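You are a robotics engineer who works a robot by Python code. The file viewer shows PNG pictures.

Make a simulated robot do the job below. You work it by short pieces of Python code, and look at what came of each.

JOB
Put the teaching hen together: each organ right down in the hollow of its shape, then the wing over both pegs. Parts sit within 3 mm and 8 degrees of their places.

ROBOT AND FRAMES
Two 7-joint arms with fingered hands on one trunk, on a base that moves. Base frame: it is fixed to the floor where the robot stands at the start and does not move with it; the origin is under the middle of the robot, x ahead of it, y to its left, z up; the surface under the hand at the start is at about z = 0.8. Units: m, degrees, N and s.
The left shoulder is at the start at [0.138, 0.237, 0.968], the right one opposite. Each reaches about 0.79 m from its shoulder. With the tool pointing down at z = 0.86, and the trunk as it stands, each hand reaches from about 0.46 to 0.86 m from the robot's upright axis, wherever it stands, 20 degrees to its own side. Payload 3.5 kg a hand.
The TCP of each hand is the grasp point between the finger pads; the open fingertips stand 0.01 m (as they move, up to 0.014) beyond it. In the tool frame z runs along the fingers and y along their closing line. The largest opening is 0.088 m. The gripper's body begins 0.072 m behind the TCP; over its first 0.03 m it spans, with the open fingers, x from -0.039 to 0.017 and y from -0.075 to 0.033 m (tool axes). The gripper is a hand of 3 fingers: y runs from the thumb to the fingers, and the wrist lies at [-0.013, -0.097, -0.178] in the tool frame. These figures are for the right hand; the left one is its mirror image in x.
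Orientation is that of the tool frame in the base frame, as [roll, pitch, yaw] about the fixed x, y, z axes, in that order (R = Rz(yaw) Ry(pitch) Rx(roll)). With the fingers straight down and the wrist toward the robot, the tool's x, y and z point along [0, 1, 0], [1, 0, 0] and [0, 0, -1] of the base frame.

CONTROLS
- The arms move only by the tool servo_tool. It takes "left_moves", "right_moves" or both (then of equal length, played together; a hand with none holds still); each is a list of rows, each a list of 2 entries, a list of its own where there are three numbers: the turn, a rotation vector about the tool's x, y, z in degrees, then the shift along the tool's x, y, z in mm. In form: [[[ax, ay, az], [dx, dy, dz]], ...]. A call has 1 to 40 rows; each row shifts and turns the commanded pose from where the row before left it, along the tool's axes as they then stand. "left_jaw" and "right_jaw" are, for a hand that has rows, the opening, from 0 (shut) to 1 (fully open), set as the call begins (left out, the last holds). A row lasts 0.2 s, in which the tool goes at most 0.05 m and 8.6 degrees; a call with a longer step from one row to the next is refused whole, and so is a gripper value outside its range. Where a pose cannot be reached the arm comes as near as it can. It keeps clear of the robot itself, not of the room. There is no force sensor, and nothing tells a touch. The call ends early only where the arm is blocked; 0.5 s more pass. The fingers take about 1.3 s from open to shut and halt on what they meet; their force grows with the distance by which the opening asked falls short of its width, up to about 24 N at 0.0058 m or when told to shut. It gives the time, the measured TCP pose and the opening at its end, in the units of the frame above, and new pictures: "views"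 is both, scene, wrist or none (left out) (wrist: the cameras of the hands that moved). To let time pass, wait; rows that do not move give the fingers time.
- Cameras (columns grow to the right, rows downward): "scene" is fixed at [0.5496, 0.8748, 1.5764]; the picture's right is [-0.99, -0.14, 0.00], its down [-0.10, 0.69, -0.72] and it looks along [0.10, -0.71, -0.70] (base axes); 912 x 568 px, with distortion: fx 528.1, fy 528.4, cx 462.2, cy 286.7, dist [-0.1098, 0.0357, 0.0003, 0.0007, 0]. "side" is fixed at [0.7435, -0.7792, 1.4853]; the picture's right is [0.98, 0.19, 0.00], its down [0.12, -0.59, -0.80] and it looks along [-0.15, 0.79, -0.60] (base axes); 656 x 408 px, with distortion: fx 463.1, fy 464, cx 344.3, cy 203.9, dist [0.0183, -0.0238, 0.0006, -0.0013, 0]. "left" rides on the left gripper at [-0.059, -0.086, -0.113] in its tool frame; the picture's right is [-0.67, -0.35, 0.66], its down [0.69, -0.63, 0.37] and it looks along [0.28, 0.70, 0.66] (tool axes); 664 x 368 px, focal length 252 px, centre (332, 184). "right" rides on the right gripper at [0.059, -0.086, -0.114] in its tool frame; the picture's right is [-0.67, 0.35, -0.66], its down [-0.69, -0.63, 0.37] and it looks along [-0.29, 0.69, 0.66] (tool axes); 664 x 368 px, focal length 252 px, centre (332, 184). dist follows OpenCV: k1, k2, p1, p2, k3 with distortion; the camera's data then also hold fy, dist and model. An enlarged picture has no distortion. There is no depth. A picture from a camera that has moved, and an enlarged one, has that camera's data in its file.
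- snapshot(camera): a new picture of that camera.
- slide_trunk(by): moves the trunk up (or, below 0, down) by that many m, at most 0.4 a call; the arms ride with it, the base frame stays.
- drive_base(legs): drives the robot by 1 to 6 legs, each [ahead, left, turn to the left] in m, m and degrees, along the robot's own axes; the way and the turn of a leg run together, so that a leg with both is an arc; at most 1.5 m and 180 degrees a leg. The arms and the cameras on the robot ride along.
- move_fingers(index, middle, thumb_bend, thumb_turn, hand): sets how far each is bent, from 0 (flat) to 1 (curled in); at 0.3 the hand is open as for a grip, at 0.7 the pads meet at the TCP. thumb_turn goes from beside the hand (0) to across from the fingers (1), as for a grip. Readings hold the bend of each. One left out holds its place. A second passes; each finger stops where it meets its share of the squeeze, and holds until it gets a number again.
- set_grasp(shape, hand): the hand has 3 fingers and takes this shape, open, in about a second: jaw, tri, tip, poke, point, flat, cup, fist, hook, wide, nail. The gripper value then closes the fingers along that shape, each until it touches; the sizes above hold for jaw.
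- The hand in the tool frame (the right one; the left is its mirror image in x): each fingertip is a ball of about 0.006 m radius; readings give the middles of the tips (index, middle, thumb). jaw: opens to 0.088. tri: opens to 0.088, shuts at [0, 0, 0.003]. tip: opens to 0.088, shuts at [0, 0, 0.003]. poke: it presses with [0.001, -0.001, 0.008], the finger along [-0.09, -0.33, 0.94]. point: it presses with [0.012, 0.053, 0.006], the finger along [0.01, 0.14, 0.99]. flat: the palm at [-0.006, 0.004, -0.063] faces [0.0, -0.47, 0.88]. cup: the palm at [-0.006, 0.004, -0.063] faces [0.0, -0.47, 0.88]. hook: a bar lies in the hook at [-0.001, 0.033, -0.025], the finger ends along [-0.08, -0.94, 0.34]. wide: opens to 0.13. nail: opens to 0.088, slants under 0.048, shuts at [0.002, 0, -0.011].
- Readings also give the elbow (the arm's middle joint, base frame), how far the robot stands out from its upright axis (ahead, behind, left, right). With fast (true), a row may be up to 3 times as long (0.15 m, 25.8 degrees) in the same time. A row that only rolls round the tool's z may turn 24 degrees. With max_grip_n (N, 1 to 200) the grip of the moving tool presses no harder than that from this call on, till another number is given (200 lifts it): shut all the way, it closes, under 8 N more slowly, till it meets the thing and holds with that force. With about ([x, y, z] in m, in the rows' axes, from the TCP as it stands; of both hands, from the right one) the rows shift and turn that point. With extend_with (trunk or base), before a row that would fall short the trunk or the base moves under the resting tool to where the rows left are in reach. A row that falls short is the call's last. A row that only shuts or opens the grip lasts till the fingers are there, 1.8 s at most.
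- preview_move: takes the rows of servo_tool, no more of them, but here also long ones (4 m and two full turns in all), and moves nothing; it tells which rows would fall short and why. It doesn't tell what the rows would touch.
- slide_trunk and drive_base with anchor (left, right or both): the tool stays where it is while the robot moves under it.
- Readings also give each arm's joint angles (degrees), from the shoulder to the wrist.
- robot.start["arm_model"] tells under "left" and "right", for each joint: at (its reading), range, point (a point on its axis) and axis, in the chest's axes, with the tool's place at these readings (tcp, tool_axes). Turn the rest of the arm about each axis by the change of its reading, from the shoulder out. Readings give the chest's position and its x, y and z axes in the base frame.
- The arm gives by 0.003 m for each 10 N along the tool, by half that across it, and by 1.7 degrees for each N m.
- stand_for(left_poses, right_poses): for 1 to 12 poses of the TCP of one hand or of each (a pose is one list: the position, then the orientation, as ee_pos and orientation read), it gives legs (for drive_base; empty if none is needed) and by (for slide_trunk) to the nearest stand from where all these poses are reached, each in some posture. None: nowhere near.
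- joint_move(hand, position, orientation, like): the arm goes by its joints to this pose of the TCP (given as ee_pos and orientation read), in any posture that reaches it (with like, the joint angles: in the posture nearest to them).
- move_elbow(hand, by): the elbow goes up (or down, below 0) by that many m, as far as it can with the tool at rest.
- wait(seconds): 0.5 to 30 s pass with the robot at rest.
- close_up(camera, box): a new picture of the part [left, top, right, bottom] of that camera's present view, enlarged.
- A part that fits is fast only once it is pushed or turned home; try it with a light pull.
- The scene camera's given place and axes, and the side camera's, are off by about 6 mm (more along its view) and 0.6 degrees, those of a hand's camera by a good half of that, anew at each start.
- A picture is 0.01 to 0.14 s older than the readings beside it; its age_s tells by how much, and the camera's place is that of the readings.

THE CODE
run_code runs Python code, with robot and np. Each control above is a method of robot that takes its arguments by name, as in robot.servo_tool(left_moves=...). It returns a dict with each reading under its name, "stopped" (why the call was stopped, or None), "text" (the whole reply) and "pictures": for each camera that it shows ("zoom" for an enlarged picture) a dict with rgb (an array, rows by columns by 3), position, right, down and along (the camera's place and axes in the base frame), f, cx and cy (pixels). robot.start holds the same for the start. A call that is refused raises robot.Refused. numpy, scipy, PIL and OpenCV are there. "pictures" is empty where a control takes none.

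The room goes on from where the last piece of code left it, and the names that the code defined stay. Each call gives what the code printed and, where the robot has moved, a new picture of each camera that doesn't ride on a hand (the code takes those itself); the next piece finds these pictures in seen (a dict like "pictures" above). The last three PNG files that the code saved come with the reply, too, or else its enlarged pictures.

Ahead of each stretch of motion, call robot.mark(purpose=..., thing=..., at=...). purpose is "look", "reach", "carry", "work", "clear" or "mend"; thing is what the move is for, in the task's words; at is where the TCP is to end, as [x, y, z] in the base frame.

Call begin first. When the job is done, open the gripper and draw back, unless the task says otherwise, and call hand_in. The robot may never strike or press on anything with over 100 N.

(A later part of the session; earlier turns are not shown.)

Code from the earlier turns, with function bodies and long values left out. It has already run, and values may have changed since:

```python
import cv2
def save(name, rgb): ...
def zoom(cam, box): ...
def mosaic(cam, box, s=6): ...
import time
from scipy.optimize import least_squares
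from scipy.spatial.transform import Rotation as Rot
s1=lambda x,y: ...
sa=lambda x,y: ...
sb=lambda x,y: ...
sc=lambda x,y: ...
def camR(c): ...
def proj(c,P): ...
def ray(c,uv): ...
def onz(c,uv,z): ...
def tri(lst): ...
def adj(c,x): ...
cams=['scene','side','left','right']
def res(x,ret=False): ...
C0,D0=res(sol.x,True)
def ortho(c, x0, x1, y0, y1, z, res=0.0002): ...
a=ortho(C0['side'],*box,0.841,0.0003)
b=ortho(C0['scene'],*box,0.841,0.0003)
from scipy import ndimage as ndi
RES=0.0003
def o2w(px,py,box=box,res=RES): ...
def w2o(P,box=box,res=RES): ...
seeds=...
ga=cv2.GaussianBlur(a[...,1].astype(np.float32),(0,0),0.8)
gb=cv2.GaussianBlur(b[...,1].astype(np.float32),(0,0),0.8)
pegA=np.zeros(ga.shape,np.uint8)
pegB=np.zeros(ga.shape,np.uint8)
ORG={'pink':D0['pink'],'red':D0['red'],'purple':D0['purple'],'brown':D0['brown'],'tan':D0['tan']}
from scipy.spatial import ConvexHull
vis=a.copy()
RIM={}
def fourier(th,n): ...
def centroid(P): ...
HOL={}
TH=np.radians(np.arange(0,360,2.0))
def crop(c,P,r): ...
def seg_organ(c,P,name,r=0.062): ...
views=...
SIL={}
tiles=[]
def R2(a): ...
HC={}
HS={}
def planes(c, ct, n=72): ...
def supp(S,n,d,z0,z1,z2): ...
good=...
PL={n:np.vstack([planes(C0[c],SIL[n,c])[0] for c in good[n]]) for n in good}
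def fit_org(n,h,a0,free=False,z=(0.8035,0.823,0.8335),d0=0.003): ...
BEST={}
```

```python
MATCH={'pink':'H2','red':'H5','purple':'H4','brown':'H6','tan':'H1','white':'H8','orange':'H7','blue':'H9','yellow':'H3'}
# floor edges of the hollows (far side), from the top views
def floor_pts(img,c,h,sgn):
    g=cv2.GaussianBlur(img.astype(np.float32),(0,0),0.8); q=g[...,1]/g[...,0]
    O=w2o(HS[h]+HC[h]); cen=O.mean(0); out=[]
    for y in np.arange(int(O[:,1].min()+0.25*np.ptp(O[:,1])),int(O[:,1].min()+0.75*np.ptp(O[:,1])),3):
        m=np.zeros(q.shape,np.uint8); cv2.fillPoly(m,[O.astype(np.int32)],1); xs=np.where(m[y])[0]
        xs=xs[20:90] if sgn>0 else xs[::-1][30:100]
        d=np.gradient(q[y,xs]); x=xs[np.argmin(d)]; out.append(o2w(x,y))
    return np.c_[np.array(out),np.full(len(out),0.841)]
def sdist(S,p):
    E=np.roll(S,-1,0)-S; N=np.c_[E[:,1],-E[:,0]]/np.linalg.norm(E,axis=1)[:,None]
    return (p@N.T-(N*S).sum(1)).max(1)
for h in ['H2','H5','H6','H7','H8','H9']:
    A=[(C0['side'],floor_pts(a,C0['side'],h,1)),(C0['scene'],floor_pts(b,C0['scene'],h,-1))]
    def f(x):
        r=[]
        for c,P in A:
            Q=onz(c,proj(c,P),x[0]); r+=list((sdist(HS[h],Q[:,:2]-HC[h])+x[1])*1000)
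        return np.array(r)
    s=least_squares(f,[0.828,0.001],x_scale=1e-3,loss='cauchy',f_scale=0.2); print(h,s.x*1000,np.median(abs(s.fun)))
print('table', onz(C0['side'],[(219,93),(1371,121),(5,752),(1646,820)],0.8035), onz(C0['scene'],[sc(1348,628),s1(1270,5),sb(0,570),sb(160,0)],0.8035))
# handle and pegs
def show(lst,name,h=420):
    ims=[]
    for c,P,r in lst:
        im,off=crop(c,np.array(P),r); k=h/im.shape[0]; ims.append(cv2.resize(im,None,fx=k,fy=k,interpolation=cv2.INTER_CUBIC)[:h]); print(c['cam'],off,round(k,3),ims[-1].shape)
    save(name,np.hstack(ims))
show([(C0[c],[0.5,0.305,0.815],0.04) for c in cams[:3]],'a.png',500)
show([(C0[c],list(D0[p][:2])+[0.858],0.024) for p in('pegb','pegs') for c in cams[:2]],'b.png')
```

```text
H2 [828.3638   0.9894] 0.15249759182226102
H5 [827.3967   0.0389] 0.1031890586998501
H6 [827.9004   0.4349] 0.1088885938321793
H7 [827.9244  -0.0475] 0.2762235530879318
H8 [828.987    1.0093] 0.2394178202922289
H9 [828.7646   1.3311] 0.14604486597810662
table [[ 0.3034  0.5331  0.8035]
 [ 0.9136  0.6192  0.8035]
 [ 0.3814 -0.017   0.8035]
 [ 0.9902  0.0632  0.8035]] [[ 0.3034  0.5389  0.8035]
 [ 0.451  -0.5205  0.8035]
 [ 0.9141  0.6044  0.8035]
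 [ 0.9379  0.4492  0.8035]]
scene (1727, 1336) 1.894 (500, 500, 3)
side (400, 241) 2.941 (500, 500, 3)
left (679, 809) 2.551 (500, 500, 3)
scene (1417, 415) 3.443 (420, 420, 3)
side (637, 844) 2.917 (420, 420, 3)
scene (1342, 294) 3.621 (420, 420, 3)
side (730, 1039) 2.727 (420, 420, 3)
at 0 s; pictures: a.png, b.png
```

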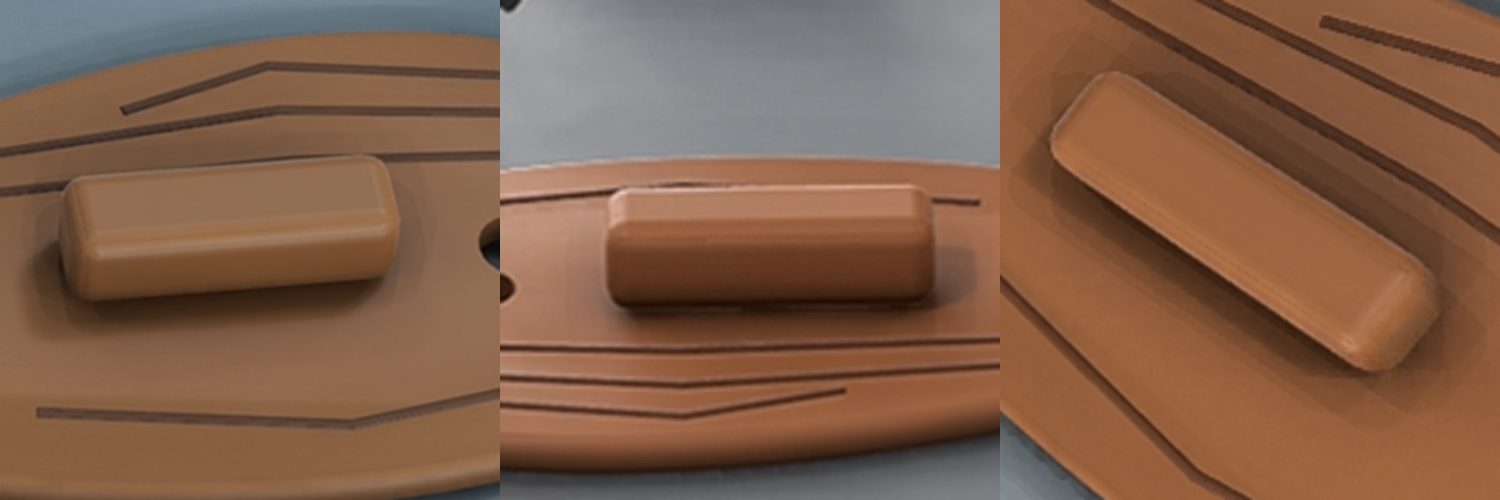

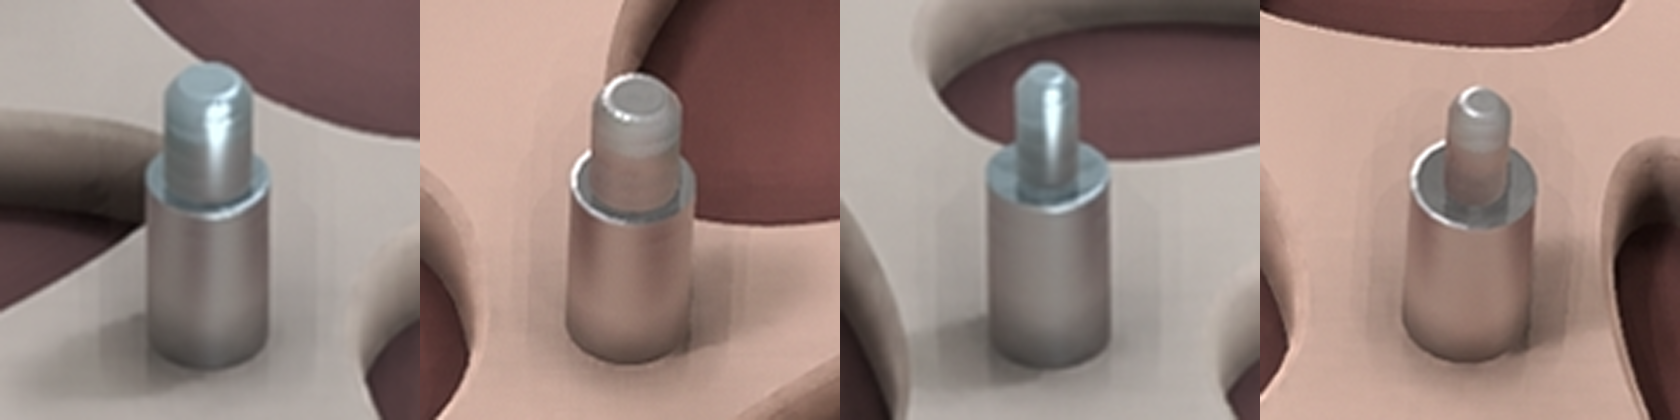

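```python
AM=robot.start['arm_model']
def rod(ax,t):
    K=np.array([[0,-ax[2],ax[1]],[ax[2],0,-ax[0]],[-ax[1],ax[0],0]]); return np.eye(3)+np.sin(t)*K+(1-np.cos(t))*K@K
ARM={}
for s in AM:
    m=AM[s]; ax=np.array(m['axis']); ax/=np.linalg.norm(ax,axis=1)[:,None]
    T=np.array(m['tool_axes']).T; u,_,vt=np.linalg.svd(T)
    ARM[s]=dict(q0=np.radians(m['at']),rng=np.radians(m['range']),pt=np.array(m['point']),ax=ax,tcp=np.array(m['tcp']),T=u@vt)
def fk(s,q,ch):
    m=ARM[s]; R=ch[1].copy(); p=ch[0].copy(); pts=[];axs=[]
    for i in range(7):
        pts.append(R@m['pt'][i]+p); axs.append(R@m['ax'][i])
        Ri=rod(m['ax'][i],q[i]-m['q0'][i]); p=p+R@(m['pt'][i]-Ri@m['pt'][i]); R=R@Ri
    return R@m['tcp']+p,R@m['T'],np.array(pts),np.array(axs)
def chest(r): return np.array(r['chest position']),np.array(r['chest axes']).T
CH0=chest(robot.start)
for s in ARM:
    p,R,pts,axs=fk(s,ARM[s]['q0'],CH0); print(p,R,pts,sep='\n')
def Rdown(psi):  # psi: azimuth (deg) of the tool's y (thumb -> fingers)
    c,s=np.cos(np.radians(psi)),np.sin(np.radians(psi)); return np.array([[-s,c,0],[c,s,0],[0,0,-1.]])
def ik(s,p,R,q,ch,it=60,qpref=None):
    q=q.copy(); lo,hi=ARM[s]['rng'].T+np.radians([[2],[-2]])
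    for k in range(it):
        pp,RR,pts,axs=fk(s,q,ch); e=np.r_[p-pp,0.25*Rot.from_matrix(R@RR.T).as_rotvec()]
        n=np.linalg.norm(e)
        if n<2e-4: break
        J=np.vstack([np.cross(axs,pp-pts).T,0.25*axs.T]); w=np.ones(7)
        if n>0.08: e*=0.08/n
        for _ in range(3):
            Jw=J*w; dq=w*(Jw.T@np.linalg.solve(Jw@Jw.T+1e-4*np.eye(6),e)); bad=((q+dq<lo)&(dq<0)&(q<=lo+1e-3))|((q+dq>hi)&(dq>0)&(q>=hi-1e-3))
            if not bad.any(): break
            w[bad]=0
        q=np.clip(q+dq,lo,hi)
    return q,n
def pose(r,s): return np.array(r[s+'_ee_pos']),Rot.from_euler('xyz',r[s+'_orientation'],degrees=True).as_matrix()
def rows_to(p0,R0,way):
    rows=[];p,R=p0,R0
    for p1,R1 in way:
        rows.append([np.degrees(Rot.from_matrix(R.T@R1).as_rotvec()).tolist(),((R.T@(p1-p))*1000).tolist()]); p,R=p1,R1
    return rows
pL,RL=pose(robot.start,'left')
print(RL)
r=robot.preview_move(left_moves=rows_to(pL,RL,[(np.array([0.698,-0.256,0.86]),Rdown(-60))])); print(r['text'])
r=robot.preview_move(left_moves=rows_to(pL,RL,[(np.array([0.834,0.52,0.83]),Rdown(20))])); print(r['text'])
```

```text
[0.4417 0.3461 1.0843]
[[-0.0011  1.      0.0029]
 [ 1.      0.0011 -0.0005]
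 [-0.0005  0.0029 -1.    ]]
[[0.1194 0.1725 0.9656]
 [0.1393 0.2369 0.9684]
 [0.1166 0.3031 1.0254]
 [0.0882 0.4538 1.1729]
 [0.1717 0.4358 1.2165]
 [0.3443 0.3587 1.2619]
 [0.3775 0.3588 1.2181]]
[ 0.506  -0.0747  1.092 ]
[[ 0.0005  1.      0.0023]
 [ 1.     -0.0005  0.0007]
 [ 0.0008  0.0023 -1.    ]]
[[ 0.1194 -0.1735  0.9656]
 [ 0.1409 -0.2297  0.9961]
 [ 0.1933 -0.2744  1.0543]
 [ 0.3267 -0.3539  1.1999]
 [ 0.3658 -0.2741  1.236 ]
 [ 0.4088 -0.0874  1.2696]
 [ 0.4419 -0.0875  1.2257]]
[[-0.0017  1.      0.    ]
 [ 1.      0.0017 -0.0017]
 [-0.0017 -0.     -1.    ]]
left hand would fall short: row 1 (row 1: joint 2 at its end (1 is at the shoulder); short by 0.407 m and 35.0 degrees; no clear posture reaches the last pose from here; it does with the base 0.2 m ahead and 0.0 to the left; with extend_with the robot looks for a place from which the rows are in reach)
left fingertips at the last pose, as now bent (base frame): [[0.716, -0.301, 0.858], [0.729, -0.295, 0.857], [0.671, -0.212, 0.859]]
left hand would fall short: row 1 (row 1: the arm is stretched; short by 0.074 m and 3.0 degrees; no clear posture reaches the last pose from here; it does with the base 0.2 m ahead and 0.0 to the left; with extend_with the robot looks for a place from which the rows are in reach)
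left fingertips at the last pose, as now bent (base frame): [[0.88, 0.532, 0.829], [0.876, 0.546, 0.828], [0.785, 0.503, 0.83]]
at 0 s; pictures: scene, side
```

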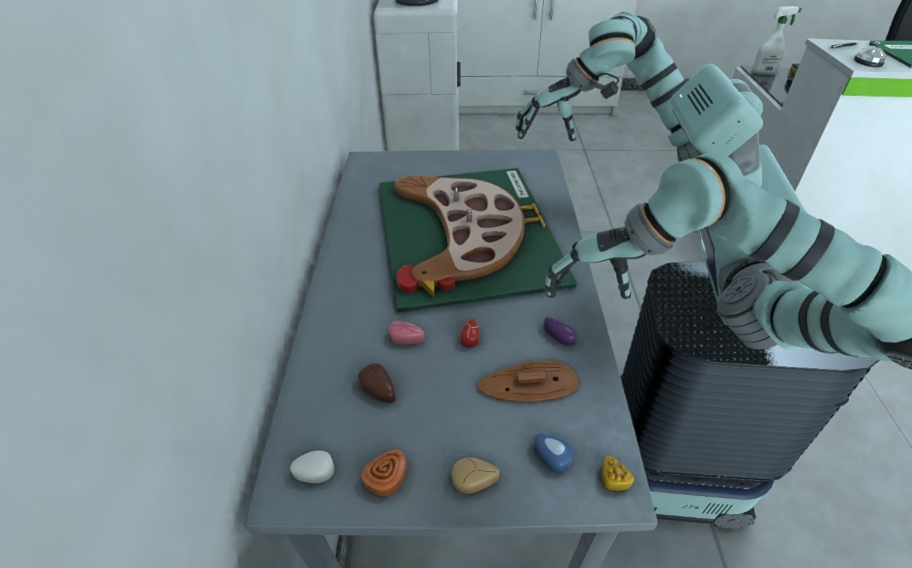

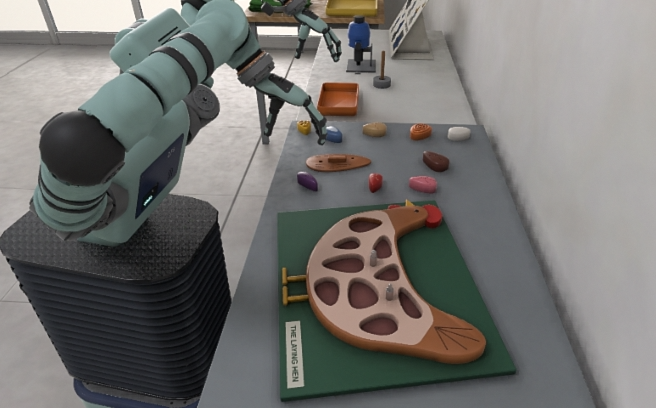

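```python
rng=np.random.default_rng(0)
def chest_at(bx,by,hd,ch=CH0):
    Rz=Rot.from_euler('z',hd,degrees=True).as_matrix(); return Rz@ch[0]+np.array([bx,by,0]),Rz@ch[1]
def sweep(s,p,ch,q0=None):
    sh=fk(s,ARM[s]['q0'],ch)[2][1]; az=np.degrees(np.arctan2(p[1]-sh[1],p[0]-sh[0])); az=round(az/10)*10
    q=ARM[s]['q0'].copy() if q0 is None else q0.copy()
    p0,R0,_,_=fk(s,q,ch); a0=np.degrees(np.arctan2(R0[1,1],R0[0,1]))
    for t in np.linspace(0,1,8)[1:]: q,e=ik(s,p0+(p-p0)*t,Rdown(a0+(az-a0)*t),q,ch,30)
    if e>1e-3: return None
    out=[]
    for sg in(-1,1):
        qq=q.copy(); a_=az
        while abs(a_-az)<250:
            qq,e=ik(s,p,Rdown(a_+sg*10),qq,ch,30)
            if e>1e-3: break
            a_+=sg*10
        out.append(a_)
    return out
t0=time.time()
for s in ('left','right'):
    print(s)
    ys=np.arange(0.7,-0.31,-0.1)*(1 if s=='left' else -1)
    print('     ',' '.join('%11.1f'%y for y in ys))
    for x in (0.8,0.7,0.6,0.5,0.4,0.3):
        print(x,' ',' '.join('%11s'%(lambda o:'-' if o is None else '%d..%d'%tuple(o))(sweep(s,np.array([x,y,0.85]),CH0)) for y in ys))
print(time.time()-t0)
```

```text
left
              0.7         0.6         0.5         0.4         0.3         0.2         0.1         0.0        -0.1        -0.2        -0.3
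0.8             -           -           -           -           -           -           -           -           -           -           -
0.7             -           -       0..40     -20..30           -           -           -           -           -           -           -
0.6       10..100    -40..130    -30..110     -50..90     -70..60     -80..10           -           -           -           -           -
0.5      -20..140    -30..130    -50..120    -70..100    -100..70    -100..40    -90..-20           -           -           -           -
0.4      -30..140    -60..150    -70..120           -           -           -           -           -           -           -           -
0.3             -           -           -           -           -           -           -           -           -           -           -
right
             -0.7        -0.6        -0.5        -0.4        -0.3        -0.2        -0.1        -0.0         0.1         0.2         0.3
0.8             -           -           -           -    -50..-10      -40..0           -           -           -           -           -
0.7             -           -   -100..-20   -110..-10    -110..10    -110..20     -90..30     -60..30     -20..30           -           -
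0.6     -100..-50   -130..-30   -160..-10     -270..0    -260..20    -250..30    -230..40    -120..50     -70..50     -20..50           -
0.5     -140..-40   -190..-30   -290..-10     -280..0    -260..20    -250..40    -230..50    -220..60    -210..70     -50..70       0..60
0.4     -190..-40   -310..-30   -300..-10           -           -           -           -    -210..80    -200..80     -80..80     -10..70
0.3             -           -           -           -           -           -           -           -   -190..100   -180..100     -10..90
18.38822102546692
at 0 s; pictures: none, as the robot has not moved
```

```python
def zc(cam,box):
    p=zoom(cam,box); d=dict(p); 
    for k in('position','right','down','along'): d[k]=C0[cam][k]
    return d
q1=zc('scene',[560,230,912,568]); q2=zc('side',[0,120,330,408])
```

```text
at 0 s; pictures: 080_zoom.png, 081_zoom.png
```

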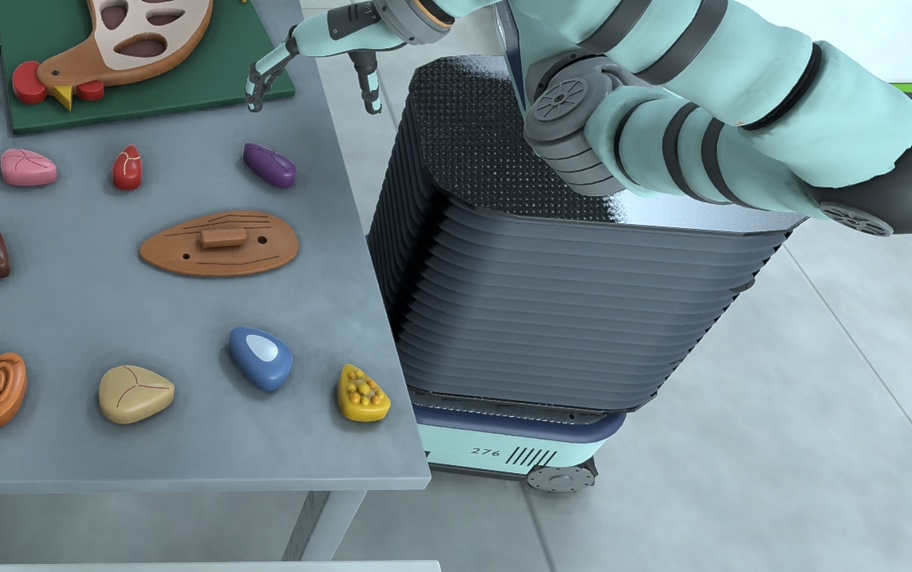

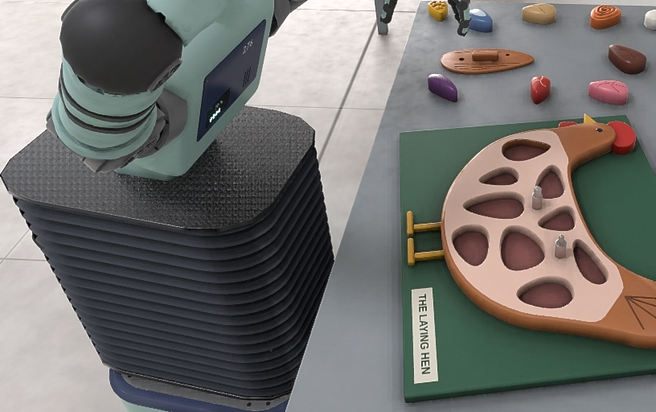

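```python
A=tri([(q1,(436,186)),(q2,(314,133))]); B=tri([(q1,(416,70)),(q2,(270,203))]); print(A,B)
z=(A[2]+B[2])/2
print(onz(q1,[(436,186),(472,209),(520,218),(740,234),(790,231),(416,70),(440,57)],z))
print(onz(q2,[(270,203),(228,229),(185,229),(10,193),(1,174),(8,160),(314,133),(303,117)],z))
print('base',onz(q1,[(560,492),(596,482),(430,470)],0.0), onz(q1,[(626,418),(590,432),(420,412)],0.2))
print('leg',onz(q1,[(308,492),(366,492)],0.7),onz(q1,[(308,492),(366,492)],0.65))
for pz in ([0.834,0.52,0.83,-180,0,110],[0.698,-0.256,0.86,-180,0,0]):
    print(robot.stand_for(left_poses=[pz])['text'])
```

```text
[0.2186 0.1148 0.7286] [ 0.2303 -0.0906  0.7491]
[[ 0.2237  0.1246  0.7389]
 [ 0.1835  0.1582  0.7389]
 [ 0.1257  0.1654  0.7389]
 [-0.1403  0.1567  0.7389]
 [-0.2039  0.1439  0.7389]
 [ 0.2202 -0.1066  0.7389]
 [ 0.1796 -0.142   0.7389]]
[[ 0.2303 -0.083   0.7389]
 [ 0.1933 -0.1489  0.7389]
 [ 0.1283 -0.1617  0.7389]
 [-0.1992 -0.1439  0.7389]
 [-0.2504 -0.1061  0.7389]
 [-0.2672 -0.0719  0.7389]
 [ 0.2244  0.1032  0.7389]
 [ 0.1837  0.1455  0.7389]]
base [[-0.1772  0.1844  0.    ]
 [-0.2476  0.1572  0.    ]
 [ 0.0537  0.1743  0.    ]] [[-0.2284  0.1306  0.2   ]
 [-0.1607  0.1639  0.2   ]
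 [ 0.1191  0.1649  0.2   ]]
leg [[0.3985 0.5248 0.7   ]
 [0.3395 0.5171 0.7   ]] [[0.3901 0.5047 0.65  ]
 [0.3278 0.4966 0.65  ]]
legs: [[0.15, 0.15, 0.0]]
by: 0.0
legs: [[0.225, -0.15, 0.0]]
by: 0.0
at 0 s; pictures: scene, side
```

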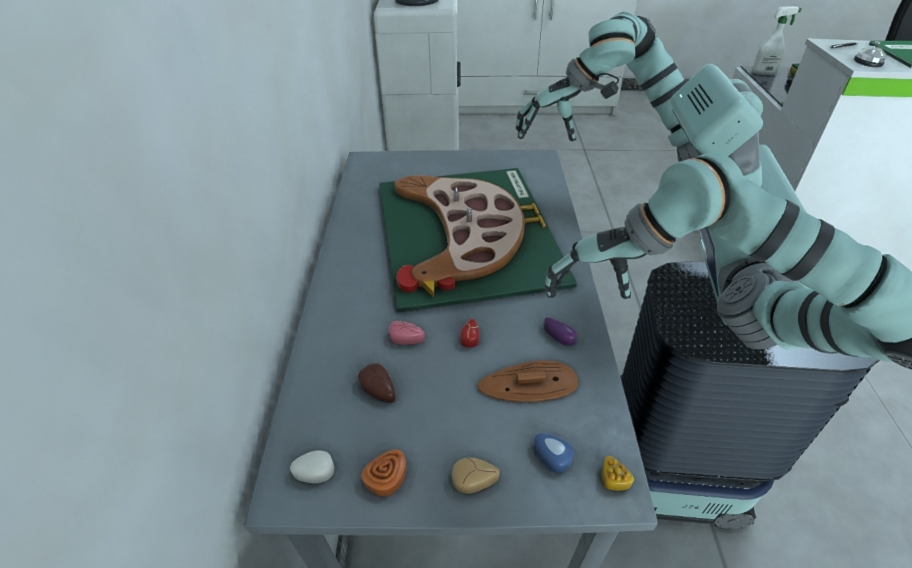

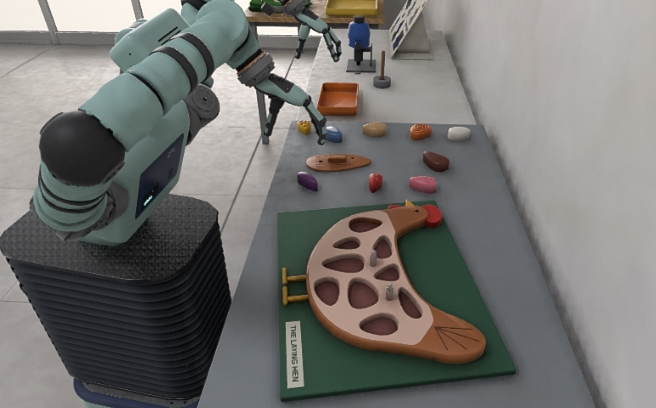

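```python
def offset_shape(S,d,n=180):
    th=np.linspace(0,2*np.pi,n,endpoint=False); N=np.c_[np.cos(th),np.sin(th)]; h=(N@S.T).max(1)-d
    from scipy.spatial import HalfspaceIntersection
    P=HalfspaceIntersection(np.c_[N,-h],np.zeros(2)).intersections
    return P[ConvexHull(P).vertices]
OS={n:offset_shape(HS[h],0.002) for n,h in MATCH.items()}   # outline in the hollow's orientation
OP={}
for n,h in MATCH.items():
    rr=sorted([fit_org(n,h,a0,d0=0.002) for a0 in np.radians(np.arange(0,360,40))],key=lambda t:t[0]); e,x=fit_org(n,h,rr[0][1][2],True,d0=0.002)
    OP[n]=np.r_[x[:2],(np.degrees(x[2])+180)%360-180]; print(n,OP[n],round(e,2))
OB={n:offset_shape(HS[h],0.002-0.006,360) for n,h in MATCH.items()}  # where a fingertip's middle touches
def hit(B,u,sg):
    # B in grip frame (x across, y closing); first touch along line x=u from side sg
    P,Q=B,np.roll(B,-1,0); m=((P[:,0]-u)*(Q[:,0]-u)<=0)&(P[:,0]!=Q[:,0])
    if not m.any(): return None
    y=P[m,1]+(u-P[m,0])*(Q[m,1]-P[m,1])/(Q[m,0]-P[m,0]); return sg*np.max(sg*y)
def grasp_at(n,psi,u,s):
    Rt=Rdown(psi)[:2,:2]; B=OB[n]@Rt; m=1 if s=='right' else -1; out=[]
    for x,sg in((0.005*m,1),(-0.009*m,1),(0,-1)):
        y=hit(B,u+x,sg); ya,yb=hit(B,u+x-0.0015,sg),hit(B,u+x+0.0015,sg)
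        if ya is None or yb is None: return None
        out.append((u+x,y,np.degrees(np.arctan((yb-ya)/0.003))))
    return np.array(out),Rt
PEG={'b':D0['pegb'][:2],'s':D0['pegs'][:2]}
def grasp_opts(n,s,step=10):
    res=[]
    for psi in range(-180,180,step):
        best=None
        for u in np.arange(-0.014,0.0141,0.001):
            g=grasp_at(n,psi,u,s)
            if g is None: continue
            t,Rt=g; m=max(abs(t[2,2]),abs(t[0,2]+t[1,2])/2)+abs(u)*300
            if best is None or m<best[0]: best=(m,u,t,Rt)
        m,u,t,Rt=best; W=t[:,:2]@Rt.T+HC[MATCH[n]]
        cl={o:sdist(OS[o],W-HC[MATCH[o]]).min()-0.006 for o in MATCH if o!=n}
        cl.update({'peg'+k:np.linalg.norm(W-p,axis=1).min()-0.0125 for k,p in PEG.items()})
        res.append(dict(psi=psi,m=m,u=u,w=(t[0,1]+t[1,1])/2-t[2,1]-0.012,v=((t[0,1]+t[1,1])/2+t[2,1])/2,cl=cl,t=t))
    return res
GO={s:{n:grasp_opts(n,s) for n in MATCH} for s in('left','right')}
for n in MATCH:
    print(n,MATCH[n],'turn',round(-OP[n][2]))
    for g in GO['left'][n]:
        if g['m']<15: print('   place',g['psi'],'pick',round((g['psi']+OP[n][2]+180)%360-180),'m %.0f u %.0f w %.0f'%(g['m'],g['u']*1e3,g['w']*1e3),{k:round(v*1e3) for k,v in g['cl'].items() if v<0.014})
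```

```text
'brown': 6}
   place 10 pick 70 m 14 u -6 w 53 {}
   place 20 pick 80 m 4 u -3 w 54 {}
   place 30 pick 90 m 6 u 1 w 54 {'tan': 12}
   place 90 pick 150 m 13 u -5 w 36 {'brown': 5, 'tan': 7}
   place 100 pick 160 m 9 u -7 w 36 {'brown': 4, 'tan': 7}
   place 110 pick 170 m 6 u -8 w 35 {'brown': 5, 'tan': 8}
   place 120 pick -180 m 3 u -8 w 35 {'brown': 6, 'tan': 11}
   place 130 pick -170 m 5 u -8 w 36 {'brown': 9, 'tan': 14}
   place 140 pick -160 m 10 u -5 w 37 {'brown': 10}
   place 150 pick -150 m 12 u -2 w 39 {'brown': 11}
purple H4 turn 155
   place -160 pick 45 m 14 u 8 w 28 {'pegs': 13}
   place -150 pick 55 m 5 u -0 w 27 {'pegs': 9}
   place -140 pick 65 m 7 u 7 w 28 {'white': 14}
   place -130 pick 75 m 15 u 4 w 29 {'white': 14}
   place -60 pick 145 m 8 u 1 w 71 {'yellow': 10}
   place 20 pick -135 m 12 u -9 w 28 {}
   place 30 pick -125 m 5 u -9 w 28 {}
   place 40 pick -115 m 9 u -9 w 28 {}
   place 120 pick -35 m 7 u -3 w 70 {'yellow': 13}
brown H6 turn 53
   place -180 pick 127 m 7 u 5 w 78 {'pegb': 5}
   place -170 pick 137 m 2 u -0 w 79 {'pegb': 1}
   place -160 pick 147 m 4 u -6 w 80 {'pink': 12, 'pegb': 9}
   place -90 pick -143 m 12 u 11 w 51 {'red': 5, 'orange': 5}
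   place -80 pick -133 m 7 u 11 w 50 {'red': 4, 'orange': 5}
   place -70 pick -123 m 5 u 10 w 51 {'red': 5, 'orange': 5}
   place -60 pick -113 m 9 u 7 w 52 {'red': 7, 'orange': 6}
   place -50 pick -103 m 13 u 3 w 54 {'red': 10, 'orange': 5}
   place 0 pick -53 m 10 u -7 w 79 {'pegb': 1}
   place 10 pick -43 m 3 u -2 w 81 {'pegb': 2}
   place 20 pick -33 m 6 u 4 w 81 {'pink': 12, 'pegb': 3}
   place 90 pick 37 m 10 u -13 w 51 {'red': 4, 'orange': 9}
   place 100 pick 47 m 6 u -14 w 51 {'red': 5, 'orange': 6}
   place 110 pick 57 m 6 u -12 w 51 {'red': 4, 'orange': 5}
   place 120 pick 67 m 10 u -9 w 52 {'red': 5, 'orange': 5}
   place 130 pick 77 m 15 u -6 w 54 {'red': 7, 'orange': 5}
tan H1 turn -169
   place -170 pick -1 m 11 u -5 w 70 {}
   place -160 pick 9 m 1 u -1 w 72 {}
   place -150 pick 19 m 11 u 3 w 71 {'red': 14}
   place -100 pick 69 m 12 u -5 w 52 {'red': 8}
   place -90 pick 79 m 11 u -7 w 50 {'red': 7}
   place -80 pick 89 m 8 u -8 w 49 {'red': 8}
   place -70 pick 99 m 6 u -8 w 49 {'red': 11}
   place -60 pick 109 m 3 u -7 w 49 {}
   place -50 pick 119 m 5 u -6 w 49 {}
   place -40 pick 129 m 9 u -2 w 51 {}
   place -30 pick 139 m 14 u -0 w 53 {}
   place 10 pick 179 m 8 u 2 w 69 {}
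   place 20 pick -171 m 2 u -1 w 70 {}
   place 30 pick -161 m 10 u -5 w 70 {}
   place 80 pick -111 m 13 u 2 w 52 {'red': 8}
   place 90 pick -101 m 10 u 5 w 50 {'red': 9}
   place 100 pick -91 m 8 u 6 w 49 {'red': 12}
   place 110 pick -81 m 7 u 6 w 49 {}
   place 120 pick -71 m 4 u 6 w 49 {}
   place 130 pick -61 m 3 u 4 w 49 {}
   place 140 pick -51 m 7 u 1 w 50 {}
white H8 turn -176
   place -180 pick -4 m 9 u 3 w 61 {}
   place -170 pick 6 m 2 u 1 w 62 {}
   place -160 pick 16 m 7 u -1 w 62 {}
   place -150 pick 26 m 13 u -4 w 61 {'purple': 14}
   place -140 pick 36 m 14 u -7 w 59 {}
   place -90 pick 86 m 13 u 6 w 45 {}
   place -80 pick 96 m 9 u 6 w 44 {}
   place -70 pick 106 m 2 u 4 w 43 {'orange': 13}
   place -60 pick 116 m 4 u 4 w 44 {'orange': 12}
   place -50 pick 126 m 8 u 3 w 45 {'orange': 11}
   place -40 pick 136 m 12 u -0 w 47 {'orange': 11}
   place 0 pick 176 m 14 u -5 w 61 {}
   place 10 pick -174 m 5 u -3 w 63 {}
   place 20 pick -164 m 6 u -0 w 63 {'purple': 14}
   place 30 pick -154 m 11 u 3 w 62 {}
   place 80 pick -104 m 12 u -5 w 46 {}
   place 90 pick -94 m 10 u -6 w 44 {}
   place 100 pick -84 m 7 u -8 w 44 {'orange': 13}
   place 110 pick -74 m 4 u -8 w 44 {'orange': 11}
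   place 120 pick -64 m 5 u -6 w 44 {'orange': 11}
   place 130 pick -54 m 9 u -4 w 45 {'orange': 11}
   place 140 pick -44 m 12 u -2 w 47 {'orange': 11}
orange H7 turn -127
   place -180 pick -53 m 9 u -1 w 55 {'blue': 6, 'pegs': 3}
   place -170 pick -43 m 3 u 2 w 54 {'blue': 6, 'pegs': 4}
   place -160 pick -33 m 4 u 5 w 55 {'blue': 7, 'pegs': 6}
   place -150 pick -23 m 7 u 6 w 56 {'blue': 8, 'pegs': 10}
   place -140 pick -13 m 10 u 5 w 57 {'blue': 10}
   place -130 pick -3 m 9 u 5 w 59 {'blue': 13, 'yellow': 13}
   place -120 pick 7 m 9 u 3 w 61 {'yellow': 9}
   place -90 pick 37 m 8 u -6 w 72 {'brown': 10}
   place -80 pick 47 m 4 u -7 w 73 {'brown': 5, 'white': 13}
   place -70 pick 57 m 5 u -5 w 73 {'brown': 5, 'white': 11}
   place -60 pick 67 m 6 u -0 w 72 {'brown': 5, 'white': 11}
   place -50 pick 77 m 12 u 3 w 70 {'brown': 8, 'white': 11, 'pegs': 14}
   place -10 pick 117 m 15 u 1 w 57 {'blue': 6, 'pegs': 4}
   place 0 pick 127 m 11 u -1 w 55 {'blue': 6, 'pegs': 3}
   place 10 pick 137 m 5 u -6 w 54 {'blue': 7, 'pegs': 2}
   place 20 pick 147 m 7 u -8 w 54 {'blue': 9, 'pegs': 2}
   place 30 pick 157 m 9 u -8 w 56 {'blue': 11, 'pegs': 5}
   place 40 pick 167 m 9 u -8 w 58 {'yellow': 13, 'pegs': 9}
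   place 50 pick 177 m 10 u -7 w 59 {'yellow': 10}
   place 60 pick -173 m 12 u -4 w 62 {'yellow': 7}
   place 80 pick -153 m 14 u 2 w 69 {'brown': 11, 'yellow': 7}
   place 90 pick -143 m 9 u 5 w 72 {'brown': 5, 'yellow': 12}
   place 100 pick -133 m 4 u 5 w 73 {'brown': 5}
   place 110 pick -123 m 6 u 2 w 72 {'brown': 6, 'white': 12}
   place 120 pick -113 m 7 u -2 w 71 {'brown': 5, 'white': 11}
   place 130 pick -103 m 10 u -6 w 70 {'brown': 5, 'white': 13}
   place 170 pick -63 m 14 u -1 w 57 {'blue': 6, 'pegs': 3}
blue H9 turn -29
   place -180 pick -151 m 10 u -6 w 46 {'orange': 6}
   place -170 pick -141 m 7 u -8 w 45 {'orange': 7}
   place -160 pick -131 m 4 u -10 w 45 {'orange': 9}
   place -150 pick -121 m 7 u -11 w 46 {'orange': 12}
   place -140 pick -111 m 10 u -9 w 47 {}
   place -130 pick -101 m 13 u -6 w 49 {}
   place -90 pick -61 m 12 u 5 w 64 {'brown': 10}
   place -80 pick -51 m 5 u 3 w 66 {'brown': 11}
   place -70 pick -41 m 2 u -0 w 67 {}
   place -60 pick -31 m 10 u -3 w 66 {}
   place 0 pick 29 m 11 u 3 w 46 {'orange': 7}
   place 10 pick 39 m 6 u 7 w 46 {'orange': 6}
   place 20 pick 49 m 4 u 8 w 45 {'orange': 7}
   place 30 pick 59 m 4 u 8 w 46 {'orange': 8}
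   place 40 pick 69 m 6 u 7 w 46 {'brown': 13, 'orange': 10}
   place 50 pick 79 m 12 u 3 w 48 {'brown': 12, 'orange': 11}
   place 100 pick 129 m 8 u -6 w 67 {'brown': 10}
   place 110 pick 139 m 3 u -2 w 68 {'brown': 12}
   place 120 pick 149 m 11 u 2 w 67 {}
yellow H3 turn -86
   place -180 pick -94 m 6 u 7 w 44 {'orange': 8, 'pegb': 9}
   place -170 pick -84 m 5 u 4 w 44 {'orange': 7, 'pegb': 11}
   place -160 pick -74 m 12 u -1 w 46 {'orange': 7, 'pegb': 11}
   place -150 pick -64 m 12 u -4 w 48 {'orange': 7, 'pegb': 14}
   place -140 pick -54 m 13 u -7 w 51 {'orange': 7}
   place -130 pick -44 m 6 u -7 w 52 {'orange': 8}
   place -90 pick -4 m 14 u 6 w 44 {'pink': 12, 'purple': 11}
   place -60 pick 26 m 15 u 5 w 38 {'pink': 12, 'purple': 12, 'pegb': 13}
   place -50 pick 36 m 9 u 2 w 37 {'purple': 11, 'pegb': 8}
   place -40 pick 46 m 1 u -1 w 36 {'purple': 10, 'pegb': 4}
   place -30 pick 56 m 8 u -1 w 37 {'purple': 10, 'pegb': 3}
   place 0 pick 86 m 13 u -9 w 44 {'purple': 14, 'orange': 14}
   place 10 pick 96 m 11 u -6 w 46 {'orange': 11}
   place 20 pick 106 m 10 u -3 w 48 {'orange': 9}
   place 30 pick 116 m 12 u 2 w 50 {'orange': 9}
   place 40 pick 126 m 6 u 5 w 52 {'orange': 7}
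   place 50 pick 136 m 13 u 5 w 52 {'pink': 14, 'orange': 7}
   place 80 pick 166 m 13 u -4 w 44 {'pink': 10}
   place 90 pick 176 m 12 u -7 w 43 {'pink': 10}
   place 100 pick -174 m 12 u -9 w 42 {'pink': 11, 'purple': 12}
   place 110 pick -164 m 15 u -10 w 41 {'pink': 11, 'purple': 10, 'pegb': 13}
   place 120 pick -154 m 13 u -8 w 39 {'pink': 10, 'purple': 10, 'pegb': 8}
   place 130 pick -144 m 9 u -4 w 38 {'pink': 12, 'purple': 10, 'pegb': 4}
   place 140 pick -134 m 1 u -1 w 38 {'purple': 11, 'pegb': 3}
   place 150 pick -124 m 8 u 3 w 39 {'purple': 12, 'pegb': 4}
   place 160 pick -114 m 12 u 6 w 40 {'purple': 13, 'pegb': 3}
   place 170 pick -104 m 12 u 7 w 42 {'orange': 12, 'pegb': 5}
at 0 s; pictures: none, as the robot has not moved
```

```python
def brod(ax,t):
    K=np.array([[0,-ax[2],ax[1]],[ax[2],0,-ax[0]],[-ax[1],ax[0],0]]); return np.eye(3)+np.sin(t)[:,None,None]*K+(1-np.cos(t))[:,None,None]*(K@K)
def bfk(s,Q,ch,n=7):
    m=ARM[s]; N=len(Q); R=np.tile(ch[1],(N,1,1)); p=np.tile(ch[0],(N,1)); pts=[];axs=[]
    for i in range(7):
        pts.append(R@m['pt'][i]+p); axs.append(R@m['ax'][i])
        if i<n:
            Ri=brod(m['ax'][i],Q[:,i]-m['q0'][i]); p=p+np.einsum('nij,nj->ni',R,m['pt'][i]-Ri@m['pt'][i]); R=R@Ri
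    return R@m['tcp']+p,R@m['T'],np.stack(pts,1),np.stack(axs,1)
m=ARM['left']; WT=m['T'].T@(m['pt'][5]-m['tcp']); A7=m['T'].T@m['ax'][6]; print('wrist in tool',WT,A7)
# sample the shoulder and elbow joints; keep the postures whose wrist is at working height
lo,hi=m['rng'].T; mg=np.radians(6); keep=[]
Ps=[];Es=[];Fs=[];Qs=[]
for k in range(40):
    Q=rng.uniform(lo+mg,hi-mg,(200000,7)); Q[:,3]=rng.uniform(np.radians(20),hi[3]-mg,len(Q))
    _,_,pts,axs=bfk('left',Q,CH0,4); W=pts[:,5]; ok=(W[:,2]>1.0)&(W[:,2]<1.08)&(pts[:,3,2]>0.90)
    Ps.append(W[ok]);Es.append(pts[ok,3]);Fs.append(axs[ok,4]);Qs.append(Q[ok,:4])
Ps,Es,Fs,Qs=map(np.vstack,(Ps,Es,Fs,Qs)); print(len(Ps))
# keep clear of the chest and head (rough)
def clear(P,r): return np.hypot(np.maximum(abs(P[:,0]-0.09)-0.06,0),np.maximum(abs(P[:,1])-0.07,0))>r
ok=clear(Ps,0.15)&clear(Es,0.11)&clear((Ps+Es)/2,0.12); Ps,Es,Fs,Qs=Ps[ok],Es[ok],Fs[ok],Qs[ok]
from scipy.spatial import cKDTree
TR={z:(lambda m_:(cKDTree(Ps[m_,:2]),Fs[m_]))(abs(Ps[:,2]-z)<0.02) for z in(1.02,1.06)}
GX=np.arange(-0.2,0.86,0.02); GY=np.arange(-0.4,1.0,0.02); GP=np.arange(-180,180,5)
AX=np.array([Rdown(p)@A7 for p in GP])
BEND=np.zeros((len(GX),len(GY),len(GP)))
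for i,x in enumerate(GX):
    for j,y in enumerate(GY):
        bb=[]
        for z in TR:
            idx=TR[z][0].query_ball_point([x,y],0.015)
            bb.append(np.degrees(np.arccos(np.clip((TR[z][1][idx]@AX.T).max(0),-1,1))) if len(idx)>3 else np.full(len(GP),999.))
        BEND[i,j]=np.max(bb,0)
def bend(s,b,p,psi):
    # b: N x 3 base poses
    h=np.radians(b[:,2]); d=p[:2]-b[:,:2]; x=np.cos(h)*d[:,0]+np.sin(h)*d[:,1]; y=-np.sin(h)*d[:,0]+np.cos(h)*d[:,1]; ps=psi-b[:,2]
    if s=='right': y=-y; ps=-ps
    c,sn=np.cos(np.radians(ps)),np.sin(np.radians(ps)); wx=x-sn*WT[0]+c*WT[1]; wy=y+c*WT[0]+sn*WT[1]
    i=np.round((wx-GX[0])/0.02).astype(int); j=np.round((wy-GY[0])/0.02).astype(int); k=np.round((ps+180)/5).astype(int)%len(GP)
    ok=(i>=0)&(i<len(GX))&(j>=0)&(j<len(GY)); out=np.full(len(b),999.); out[ok]=BEND[i[ok],j[ok],k[ok]]; return out
for x in (0.8,0.7,0.6,0.5,0.4,0.3,0.2):
    row=[]
    for y in np.arange(0.8,-0.31,-0.1):
        v=np.array([bend('left',np.zeros((1,3)),np.array([x,y]),p)[0]<110 for p in range(-180,180,10)])
        if v.all(): row.append('all')
        elif not v.any(): row.append('-')
        else:
            st=[i for i in range(36) if v[i] and not v[i-1]]; s0=st[0]; e=s0
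            while v[(e+1)%36]: e+=1
            row.append('%d..%d'%(s0*10-180,e*10-180)+('*' if len(st)>1 else ''))
    print(x,' '.join('%10s'%r for r in row))
```

```text
wrist in tool [ 0.0127 -0.0969 -0.1778] [-0.     -0.6019 -0.7986]
636659
0.8          -          -          -          -    -10..50    -30..60    -50..50    -50..30     -10..0          -          -          -
0.7          -          -    -10..90   -30..110   -70..120  -100..120  -110..110   -110..90   -100..60    -70..30          -          -
0.6          -    10..100   -50..140   -80..160  -130..160        all        all  -170..160  -160..110   -120..70   -100..30   -50..-40
0.5    30..100   -30..150   -80..180  -140..200        all        all        all        all        all   160..470   -140..60    -110..0
0.4    10..140   -50..190        all        all    70..370    70..320    80..300    40..300   -20..300        all   160..430   -140..10
0.3   -10..160   -70..230        all   110..380   130..330   130..280   150..240   100..240   100..240    60..280    10..280    -160..0
0.2   -10..190        all        all   150..380  -160..-40          -          -          -   170..200   100..210   130..230  -170..-80
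at 0 s; pictures: none, as the robot has not moved
```

```python
NT=np.array([np.cos(np.radians(8)),np.sin(np.radians(8))]); EDGE=NT@np.array([0.379,0])
FOOT=np.array([[0.23,0.11],[0.19,0.155],[0.13,0.17],[-0.2,0.17],[-0.25,0.11]]); FOOT=np.vstack([FOOT,FOOT*[1,-1]])
def gap(b): return EDGE-((FOOT@R2(np.radians(b[2])).T+b[:2])@NT).max()
BS=np.array([[x,y,h] for x in np.arange(-0.1,0.22,0.02) for y in np.arange(-0.4,0.7,0.03) for h in range(-70,91,10)]); BS=BS[[gap(b)>0.025 for b in BS]]; print(len(BS))
WH=(D0['whb'][:2]+D0['whs'][:2])/2; WP=(PEG['b']+PEG['s'])/2
def ang(v): return np.degrees(np.arctan2(v[1],v[0]))
WTURN=ang(PEG['s']-PEG['b'])-ang(D0['whs']-D0['whb']); print(WTURN)
def options(n,s,mmax=10.5):
    if n=='wing': return [(p,WH,WP,-WTURN) for p in(100+WTURN,-80+WTURN)]
    out=[]
    for g in GO[s][n]:
        if g['m']<mmax and g['w']<0.066 and min(g['cl'].get('pegb'),g['cl'].get('pegs'))>0.003:
            c=Rdown(g['psi'])[:2,:2]@np.array([g['u'],g['v']])
            out.append((g['psi'],OP[n][:2]+R2(np.radians(OP[n][2]))@c,HC[MATCH[n]]+c,OP[n][2]))
    return out
PARTS=list(MATCH)+['wing']; SCORE={};ARG={}
for s in('left','right'):
    for n in PARTS:
        op=options(n,s); v=np.array([np.maximum(bend(s,BS,pk,ps+t),bend(s,BS,pl,ps)) for ps,pk,pl,t in op])
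        SCORE[s,n]=v.min(0); ARG[s,n]=np.array([o[0] for o in op])[v.argmin(0)]
        i=SCORE[s,n].argmin(); print(s,n,(SCORE[s,n]<105).sum(),BS[i],round(SCORE[s,n][i]),ARG[s,n][i])
for arms in(['left'],['right'],['left','right']):
    V=np.array([np.min([SCORE[s,n] for s in arms],0) for n in PARTS]); cnt=(V<108).sum(0)-np.where(V<108,V,0).sum(0)/1e4
    print(arms)
    for i in np.argsort(-cnt)[:4]: print(BS[i],' '.join('%s:%d'%(n,V[k,i]) for k,n in enumerate(PARTS)))
```

```text
6542
-84.2076757035214
left pink 1952 [  0.12   0.2  -70.  ] 24 -10
left red 3100 [  0.02   0.08 -60.  ] 19 20
left purple 1272 [ 0.12 -0.1   0.  ] 68 30
left brown 1263 [  0.08  -0.19 -50.  ] 35 90
left tan 2096 [  0.08   0.11 -20.  ] 18 -80
left white 223 [  0.12   0.23 -70.  ] 42 -80
left orange 519 [  0.1    0.02 -40.  ] 44 -120
left blue 1971 [ -0.08  -0.13 -50.  ] 23 40
left yellow 1648 [ 0.12 -0.25 20.  ] 20 -40
left wing 1939 [  0.     0.05 -60.  ] 16 15.792324296478597
right pink 1789 [ 0.08 -0.22 80.  ] 29 -10
right red 3265 [-0.02 -0.07 70.  ] 10 -50
right purple 1411 [ 0.    0.14 60.  ] 65 30
right brown 1203 [ 0.1  -0.04 30.  ] 40 90
right tan 2097 [ 0.06  0.29 50.  ] 19 -90
right white 271 [ 0.12  0.14 80.  ] 42 -90
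right orange 379 [ 0.1   0.08 60.  ] 60 -150
right blue 1834 [-0.08  0.17 20.  ] 21 10
right yellow 1750 [-0.08  0.05 30.  ] 21 -30
right wing 2064 [ 0.08  0.17 10.  ] 19 15.792324296478597
['left']
[  0.02   0.11 -60.  ] pink:32 red:22 purple:80 brown:76 tan:55 white:105 orange:64 blue:51 yellow:29 wing:25
[  0.04   0.08 -50.  ] pink:34 red:35 purple:79 brown:83 tan:27 white:67 orange:53 blue:71 yellow:31 wing:88
[  0.04   0.17 -70.  ] pink:31 red:22 purple:82 brown:75 tan:53 white:65 orange:68 blue:48 yellow:39 wing:92
[  0.04   0.05 -50.  ] pink:30 red:31 purple:80 brown:74 tan:37 white:96 orange:53 blue:73 yellow:28 wing:90
['right']
[ 0.04  0.23 30.  ] pink:43 red:37 purple:86 brown:76 tan:26 white:79 orange:76 blue:60 yellow:50 wing:29
[ 0.06  0.29 20.  ] pink:43 red:35 purple:84 brown:82 tan:25 white:82 orange:78 blue:56 yellow:55 wing:32
[ 0.06  0.26 30.  ] pink:45 red:35 purple:89 brown:79 tan:20 white:62 orange:72 blue:62 yellow:51 wing:59
[ 0.04  0.26 30.  ] pink:43 red:34 purple:91 brown:79 tan:23 white:80 orange:78 blue:59 yellow:56 wing:33
['left', 'right']
[  0.02   0.11 -60.  ] pink:32 red:22 purple:80 brown:76 tan:55 white:105 orange:64 blue:51 yellow:29 wing:25
[ 0.04  0.23 30.  ] pink:43 red:37 purple:86 brown:76 tan:26 white:79 orange:76 blue:60 yellow:50 wing:29
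[  0.04   0.08 -50.  ] pink:34 red:35 purple:79 brown:83 tan:27 white:67 orange:53 blue:71 yellow:31 wing:88
[ 0.06  0.29 20.  ] pink:43 red:35 purple:84 brown:82 tan:25 white:82 orange:78 blue:56 yellow:55 wing:32
at 0 s; pictures: none, as the robot has not moved
```

```python
ST=robot.start
def basepose(r): return np.array(r['robot x, y, heading'],float)
def toB(b_from,b_to,p,psi):
    # world pose seen from the stand b_from, re-expressed as if the robot stood at b_to
    q=R2(np.radians(b_to[2]-b_from[2]))@(p[:2]-b_from[:2])+b_to[:2]; return np.r_[q,p[2]],psi+b_to[2]-b_from[2]
def psi_of(R): return np.degrees(np.arctan2(R[1,1],R[0,1]))
def densify(way,dmax=0.3,amax=60):
    out=[way[0]]
    for (p0,a0),(p1,a1) in zip(way[:-1],way[1:]):
        n=int(max(1,np.ceil(np.linalg.norm(p1-p0)/dmax),np.ceil(abs(a1-a0)/amax)))
        out+=[(p0+(p1-p0)*t,a0+(a1-a0)*t) for t in np.arange(1,n+1)/n]
    return out
def prev(way,stand=None,st=None):
    st=st or ST; b=basepose(st); p0,R0=pose(st,'left')
    if stand is not None: way=[toB(np.array(stand,float),b,p,a_) for p,a_ in way]
    W=densify([(p0,psi_of(R0))]+way)[1:]
    r=robot.preview_move(left_moves=rows_to(p0,R0,[(p,Rdown(a_)) for p,a_ in W]))
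    t=r['text'].split('\n')[0]
    import re; m=re.search(r'fall short: rows? (\d+)',t)
    if m: k=int(m.group(1))-1; p,a_=W[k] if stand is None else toB(b,np.array(stand,float),*W[k]); return 'SHORT at %s psi %d: %s'%(np.round(p,2),a_,t[t.find('('):][:110])
    return 'ok' if 'short' not in t else t
def pp(n,place,turn=None):
    if n=='wing': pk,pl,t=WH,WP,-WTURN
    else: pk,pl,t=OP[n][:2],HC[MATCH[n]],OP[n][2]
    if turn is not None: t=turn
    return [(np.r_[pk,0.91],place+t),(np.r_[pk,0.826],place+t),(np.r_[pk,0.91],place+t),(np.r_[pl,0.91],place),(np.r_[pl,0.85],place),(np.r_[pl,0.91],place)]
cases=[('pink',0,None),('red',-50,None),('tan',-60,None),('white',-70,None),('orange',-130,None),('orange',30,None),('blue',20,None),('yellow',-45,None),('wing',16,None),('brown',100,None),('brown',-60,None),('purple',30,None),('purple',30,205),('purple',-145,205)]
t0=time.time()
for stand in [(0.04,0.08,-50),(0.10,0.05,-35)]:
    print(stand,round(gap(np.array(stand)),3))
    for n,pl,t in cases: print('  ',n,pl,t,prev(pp(n,pl,t),stand))
print(time.time()-t0)
```

```text
(0.04, 0.08, -50) 0.092
   pink 0 None ok
   red -50 None ok
   tan -60 None SHORT at [0.58 0.5  0.91] psi 109: (row 3: joint 1, 7 at its end (1 is at the shoulder); short by 0.105 m and 31.0 degrees; another posture of th
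   white -70 None SHORT at [0.83 0.52 0.91] psi 106: (row 3: the arm is stretched; short by 0.032 m and 8.0 degrees; another posture of the arm reaches the last po
   orange -130 None ok
   orange 30 None SHORT at [0.72 0.51 0.91] psi 156: (row 4: joint 5, 7 at its end (1 is at the shoulder); short by 0.036 m and 13.0 degrees; another posture of th
   blue 20 None SHORT at [0.46 0.44 0.91] psi 49: (row 2: joint 4, 5 at its end (1 is at the shoulder); short by 0.198 m and 37.0 degrees; another posture of th
   yellow -45 None SHORT at [0.48 0.22 1.  ] psi -4: (row 1: joint 4, 5 at its end (1 is at the shoulder); short by 0.024 m and 4.0 degrees; another posture of the
   wing 16 None SHORT at [0.53 0.2  0.97] psi 50: (row 2: joint 2, 4, 5 at its end (1 is at the shoulder); short by 0.057 m and 22.0 degrees; another posture of
   brown 100 None SHORT at [ 0.61 -0.12  0.91] psi 100: (row 6: joint 2, 7 at its end (1 is at the shoulder); short by 0.215 m and 23.0 degrees; another posture of th
   brown -60 None SHORT at [0.77 0.35 0.91] psi -113: (row 2: joint 5 at its end (1 is at the shoulder); short by 0.182 m and 25.0 degrees; another posture of the a
   purple 30 None SHORT at [0.45 0.19 0.91] psi -124: (row 2: joint 5 at its end (1 is at the shoulder); short by 0.132 m and 32.0 degrees; another posture of the a
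   purple 30 205 SHORT at [0.53 0.05 1.01] psi 63: (row 2: joint 2, 5 at its end (1 is at the shoulder); short by 0.034 m and 31.0 degrees; another posture of th
   purple -145 205 SHORT at [0.52 0.07 1.  ] psi 5: (row 1: joint 2, 4 at its end (1 is at the shoulder); short by 0.007 m and 2.0 degrees; the last pose is in re
(0.1, 0.05, -35) 0.025
   pink 0 None ok
   red -50 None SHORT at [0.62 0.21 0.91] psi 10: (row 1: joint 4 at its end (1 is at the shoulder); short by 0.01 m and 2.0 degrees; another posture of the arm
   tan -60 None SHORT at [0.58 0.5  0.91] psi 109: (row 3: joint 1, 7 at its end (1 is at the shoulder); short by 0.108 m and 35.0 degrees; another posture of th
   white -70 None ok
   orange -130 None ok
   orange 30 None SHORT at [0.72 0.51 0.91] psi 156: (row 4: joint 5, 7 at its end (1 is at the shoulder); short by 0.043 m and 18.0 degrees; another posture of th
   blue 20 None SHORT at [0.46 0.44 0.91] psi 49: (row 2: joint 4, 5 at its end (1 is at the shoulder); short by 0.173 m and 32.0 degrees; another posture of th
   yellow -45 None SHORT at [0.36 0.47 0.91] psi 41: (row 2: joint 4, 5 at its end (1 is at the shoulder); short by 0.255 m and 38.0 degrees; another posture of th
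   wing 16 None SHORT at [0.55 0.23 0.97] psi 55: (row 2: joint 2, 4 at its end (1 is at the shoulder); short by 0.038 m and 15.0 degrees; another posture of th
   brown 100 None SHORT at [0.69 0.11 0.91] psi 73: (row 5: joint 2, 7 at its end (1 is at the shoulder); short by 0.017 m and 2.0 degrees; another posture of the
   brown -60 None SHORT at [0.77 0.35 0.91] psi -113: (row 2: joint 1, 5 at its end (1 is at the shoulder); short by 0.107 m and 26.0 degrees; another posture of th
   purple 30 None SHORT at [0.45 0.19 0.91] psi -124: (row 2: joint 5 at its end (1 is at the shoulder); short by 0.123 m and 38.0 degrees; another posture of the a
   purple 30 205 SHORT at [0.58 0.12 1.01] psi 73: (row 2: joint 2, 5 at its end (1 is at the shoulder); short by 0.031 m and 29.0 degrees; another posture of th
   purple -145 205 SHORT at [0.56 0.13 1.  ] psi 12: (row 1: joint 2, 4 at its end (1 is at the shoulder); short by 0.006 m and 1.0 degrees; another posture of the
24.893489122390747
at 0 s; pictures: scene, side
```

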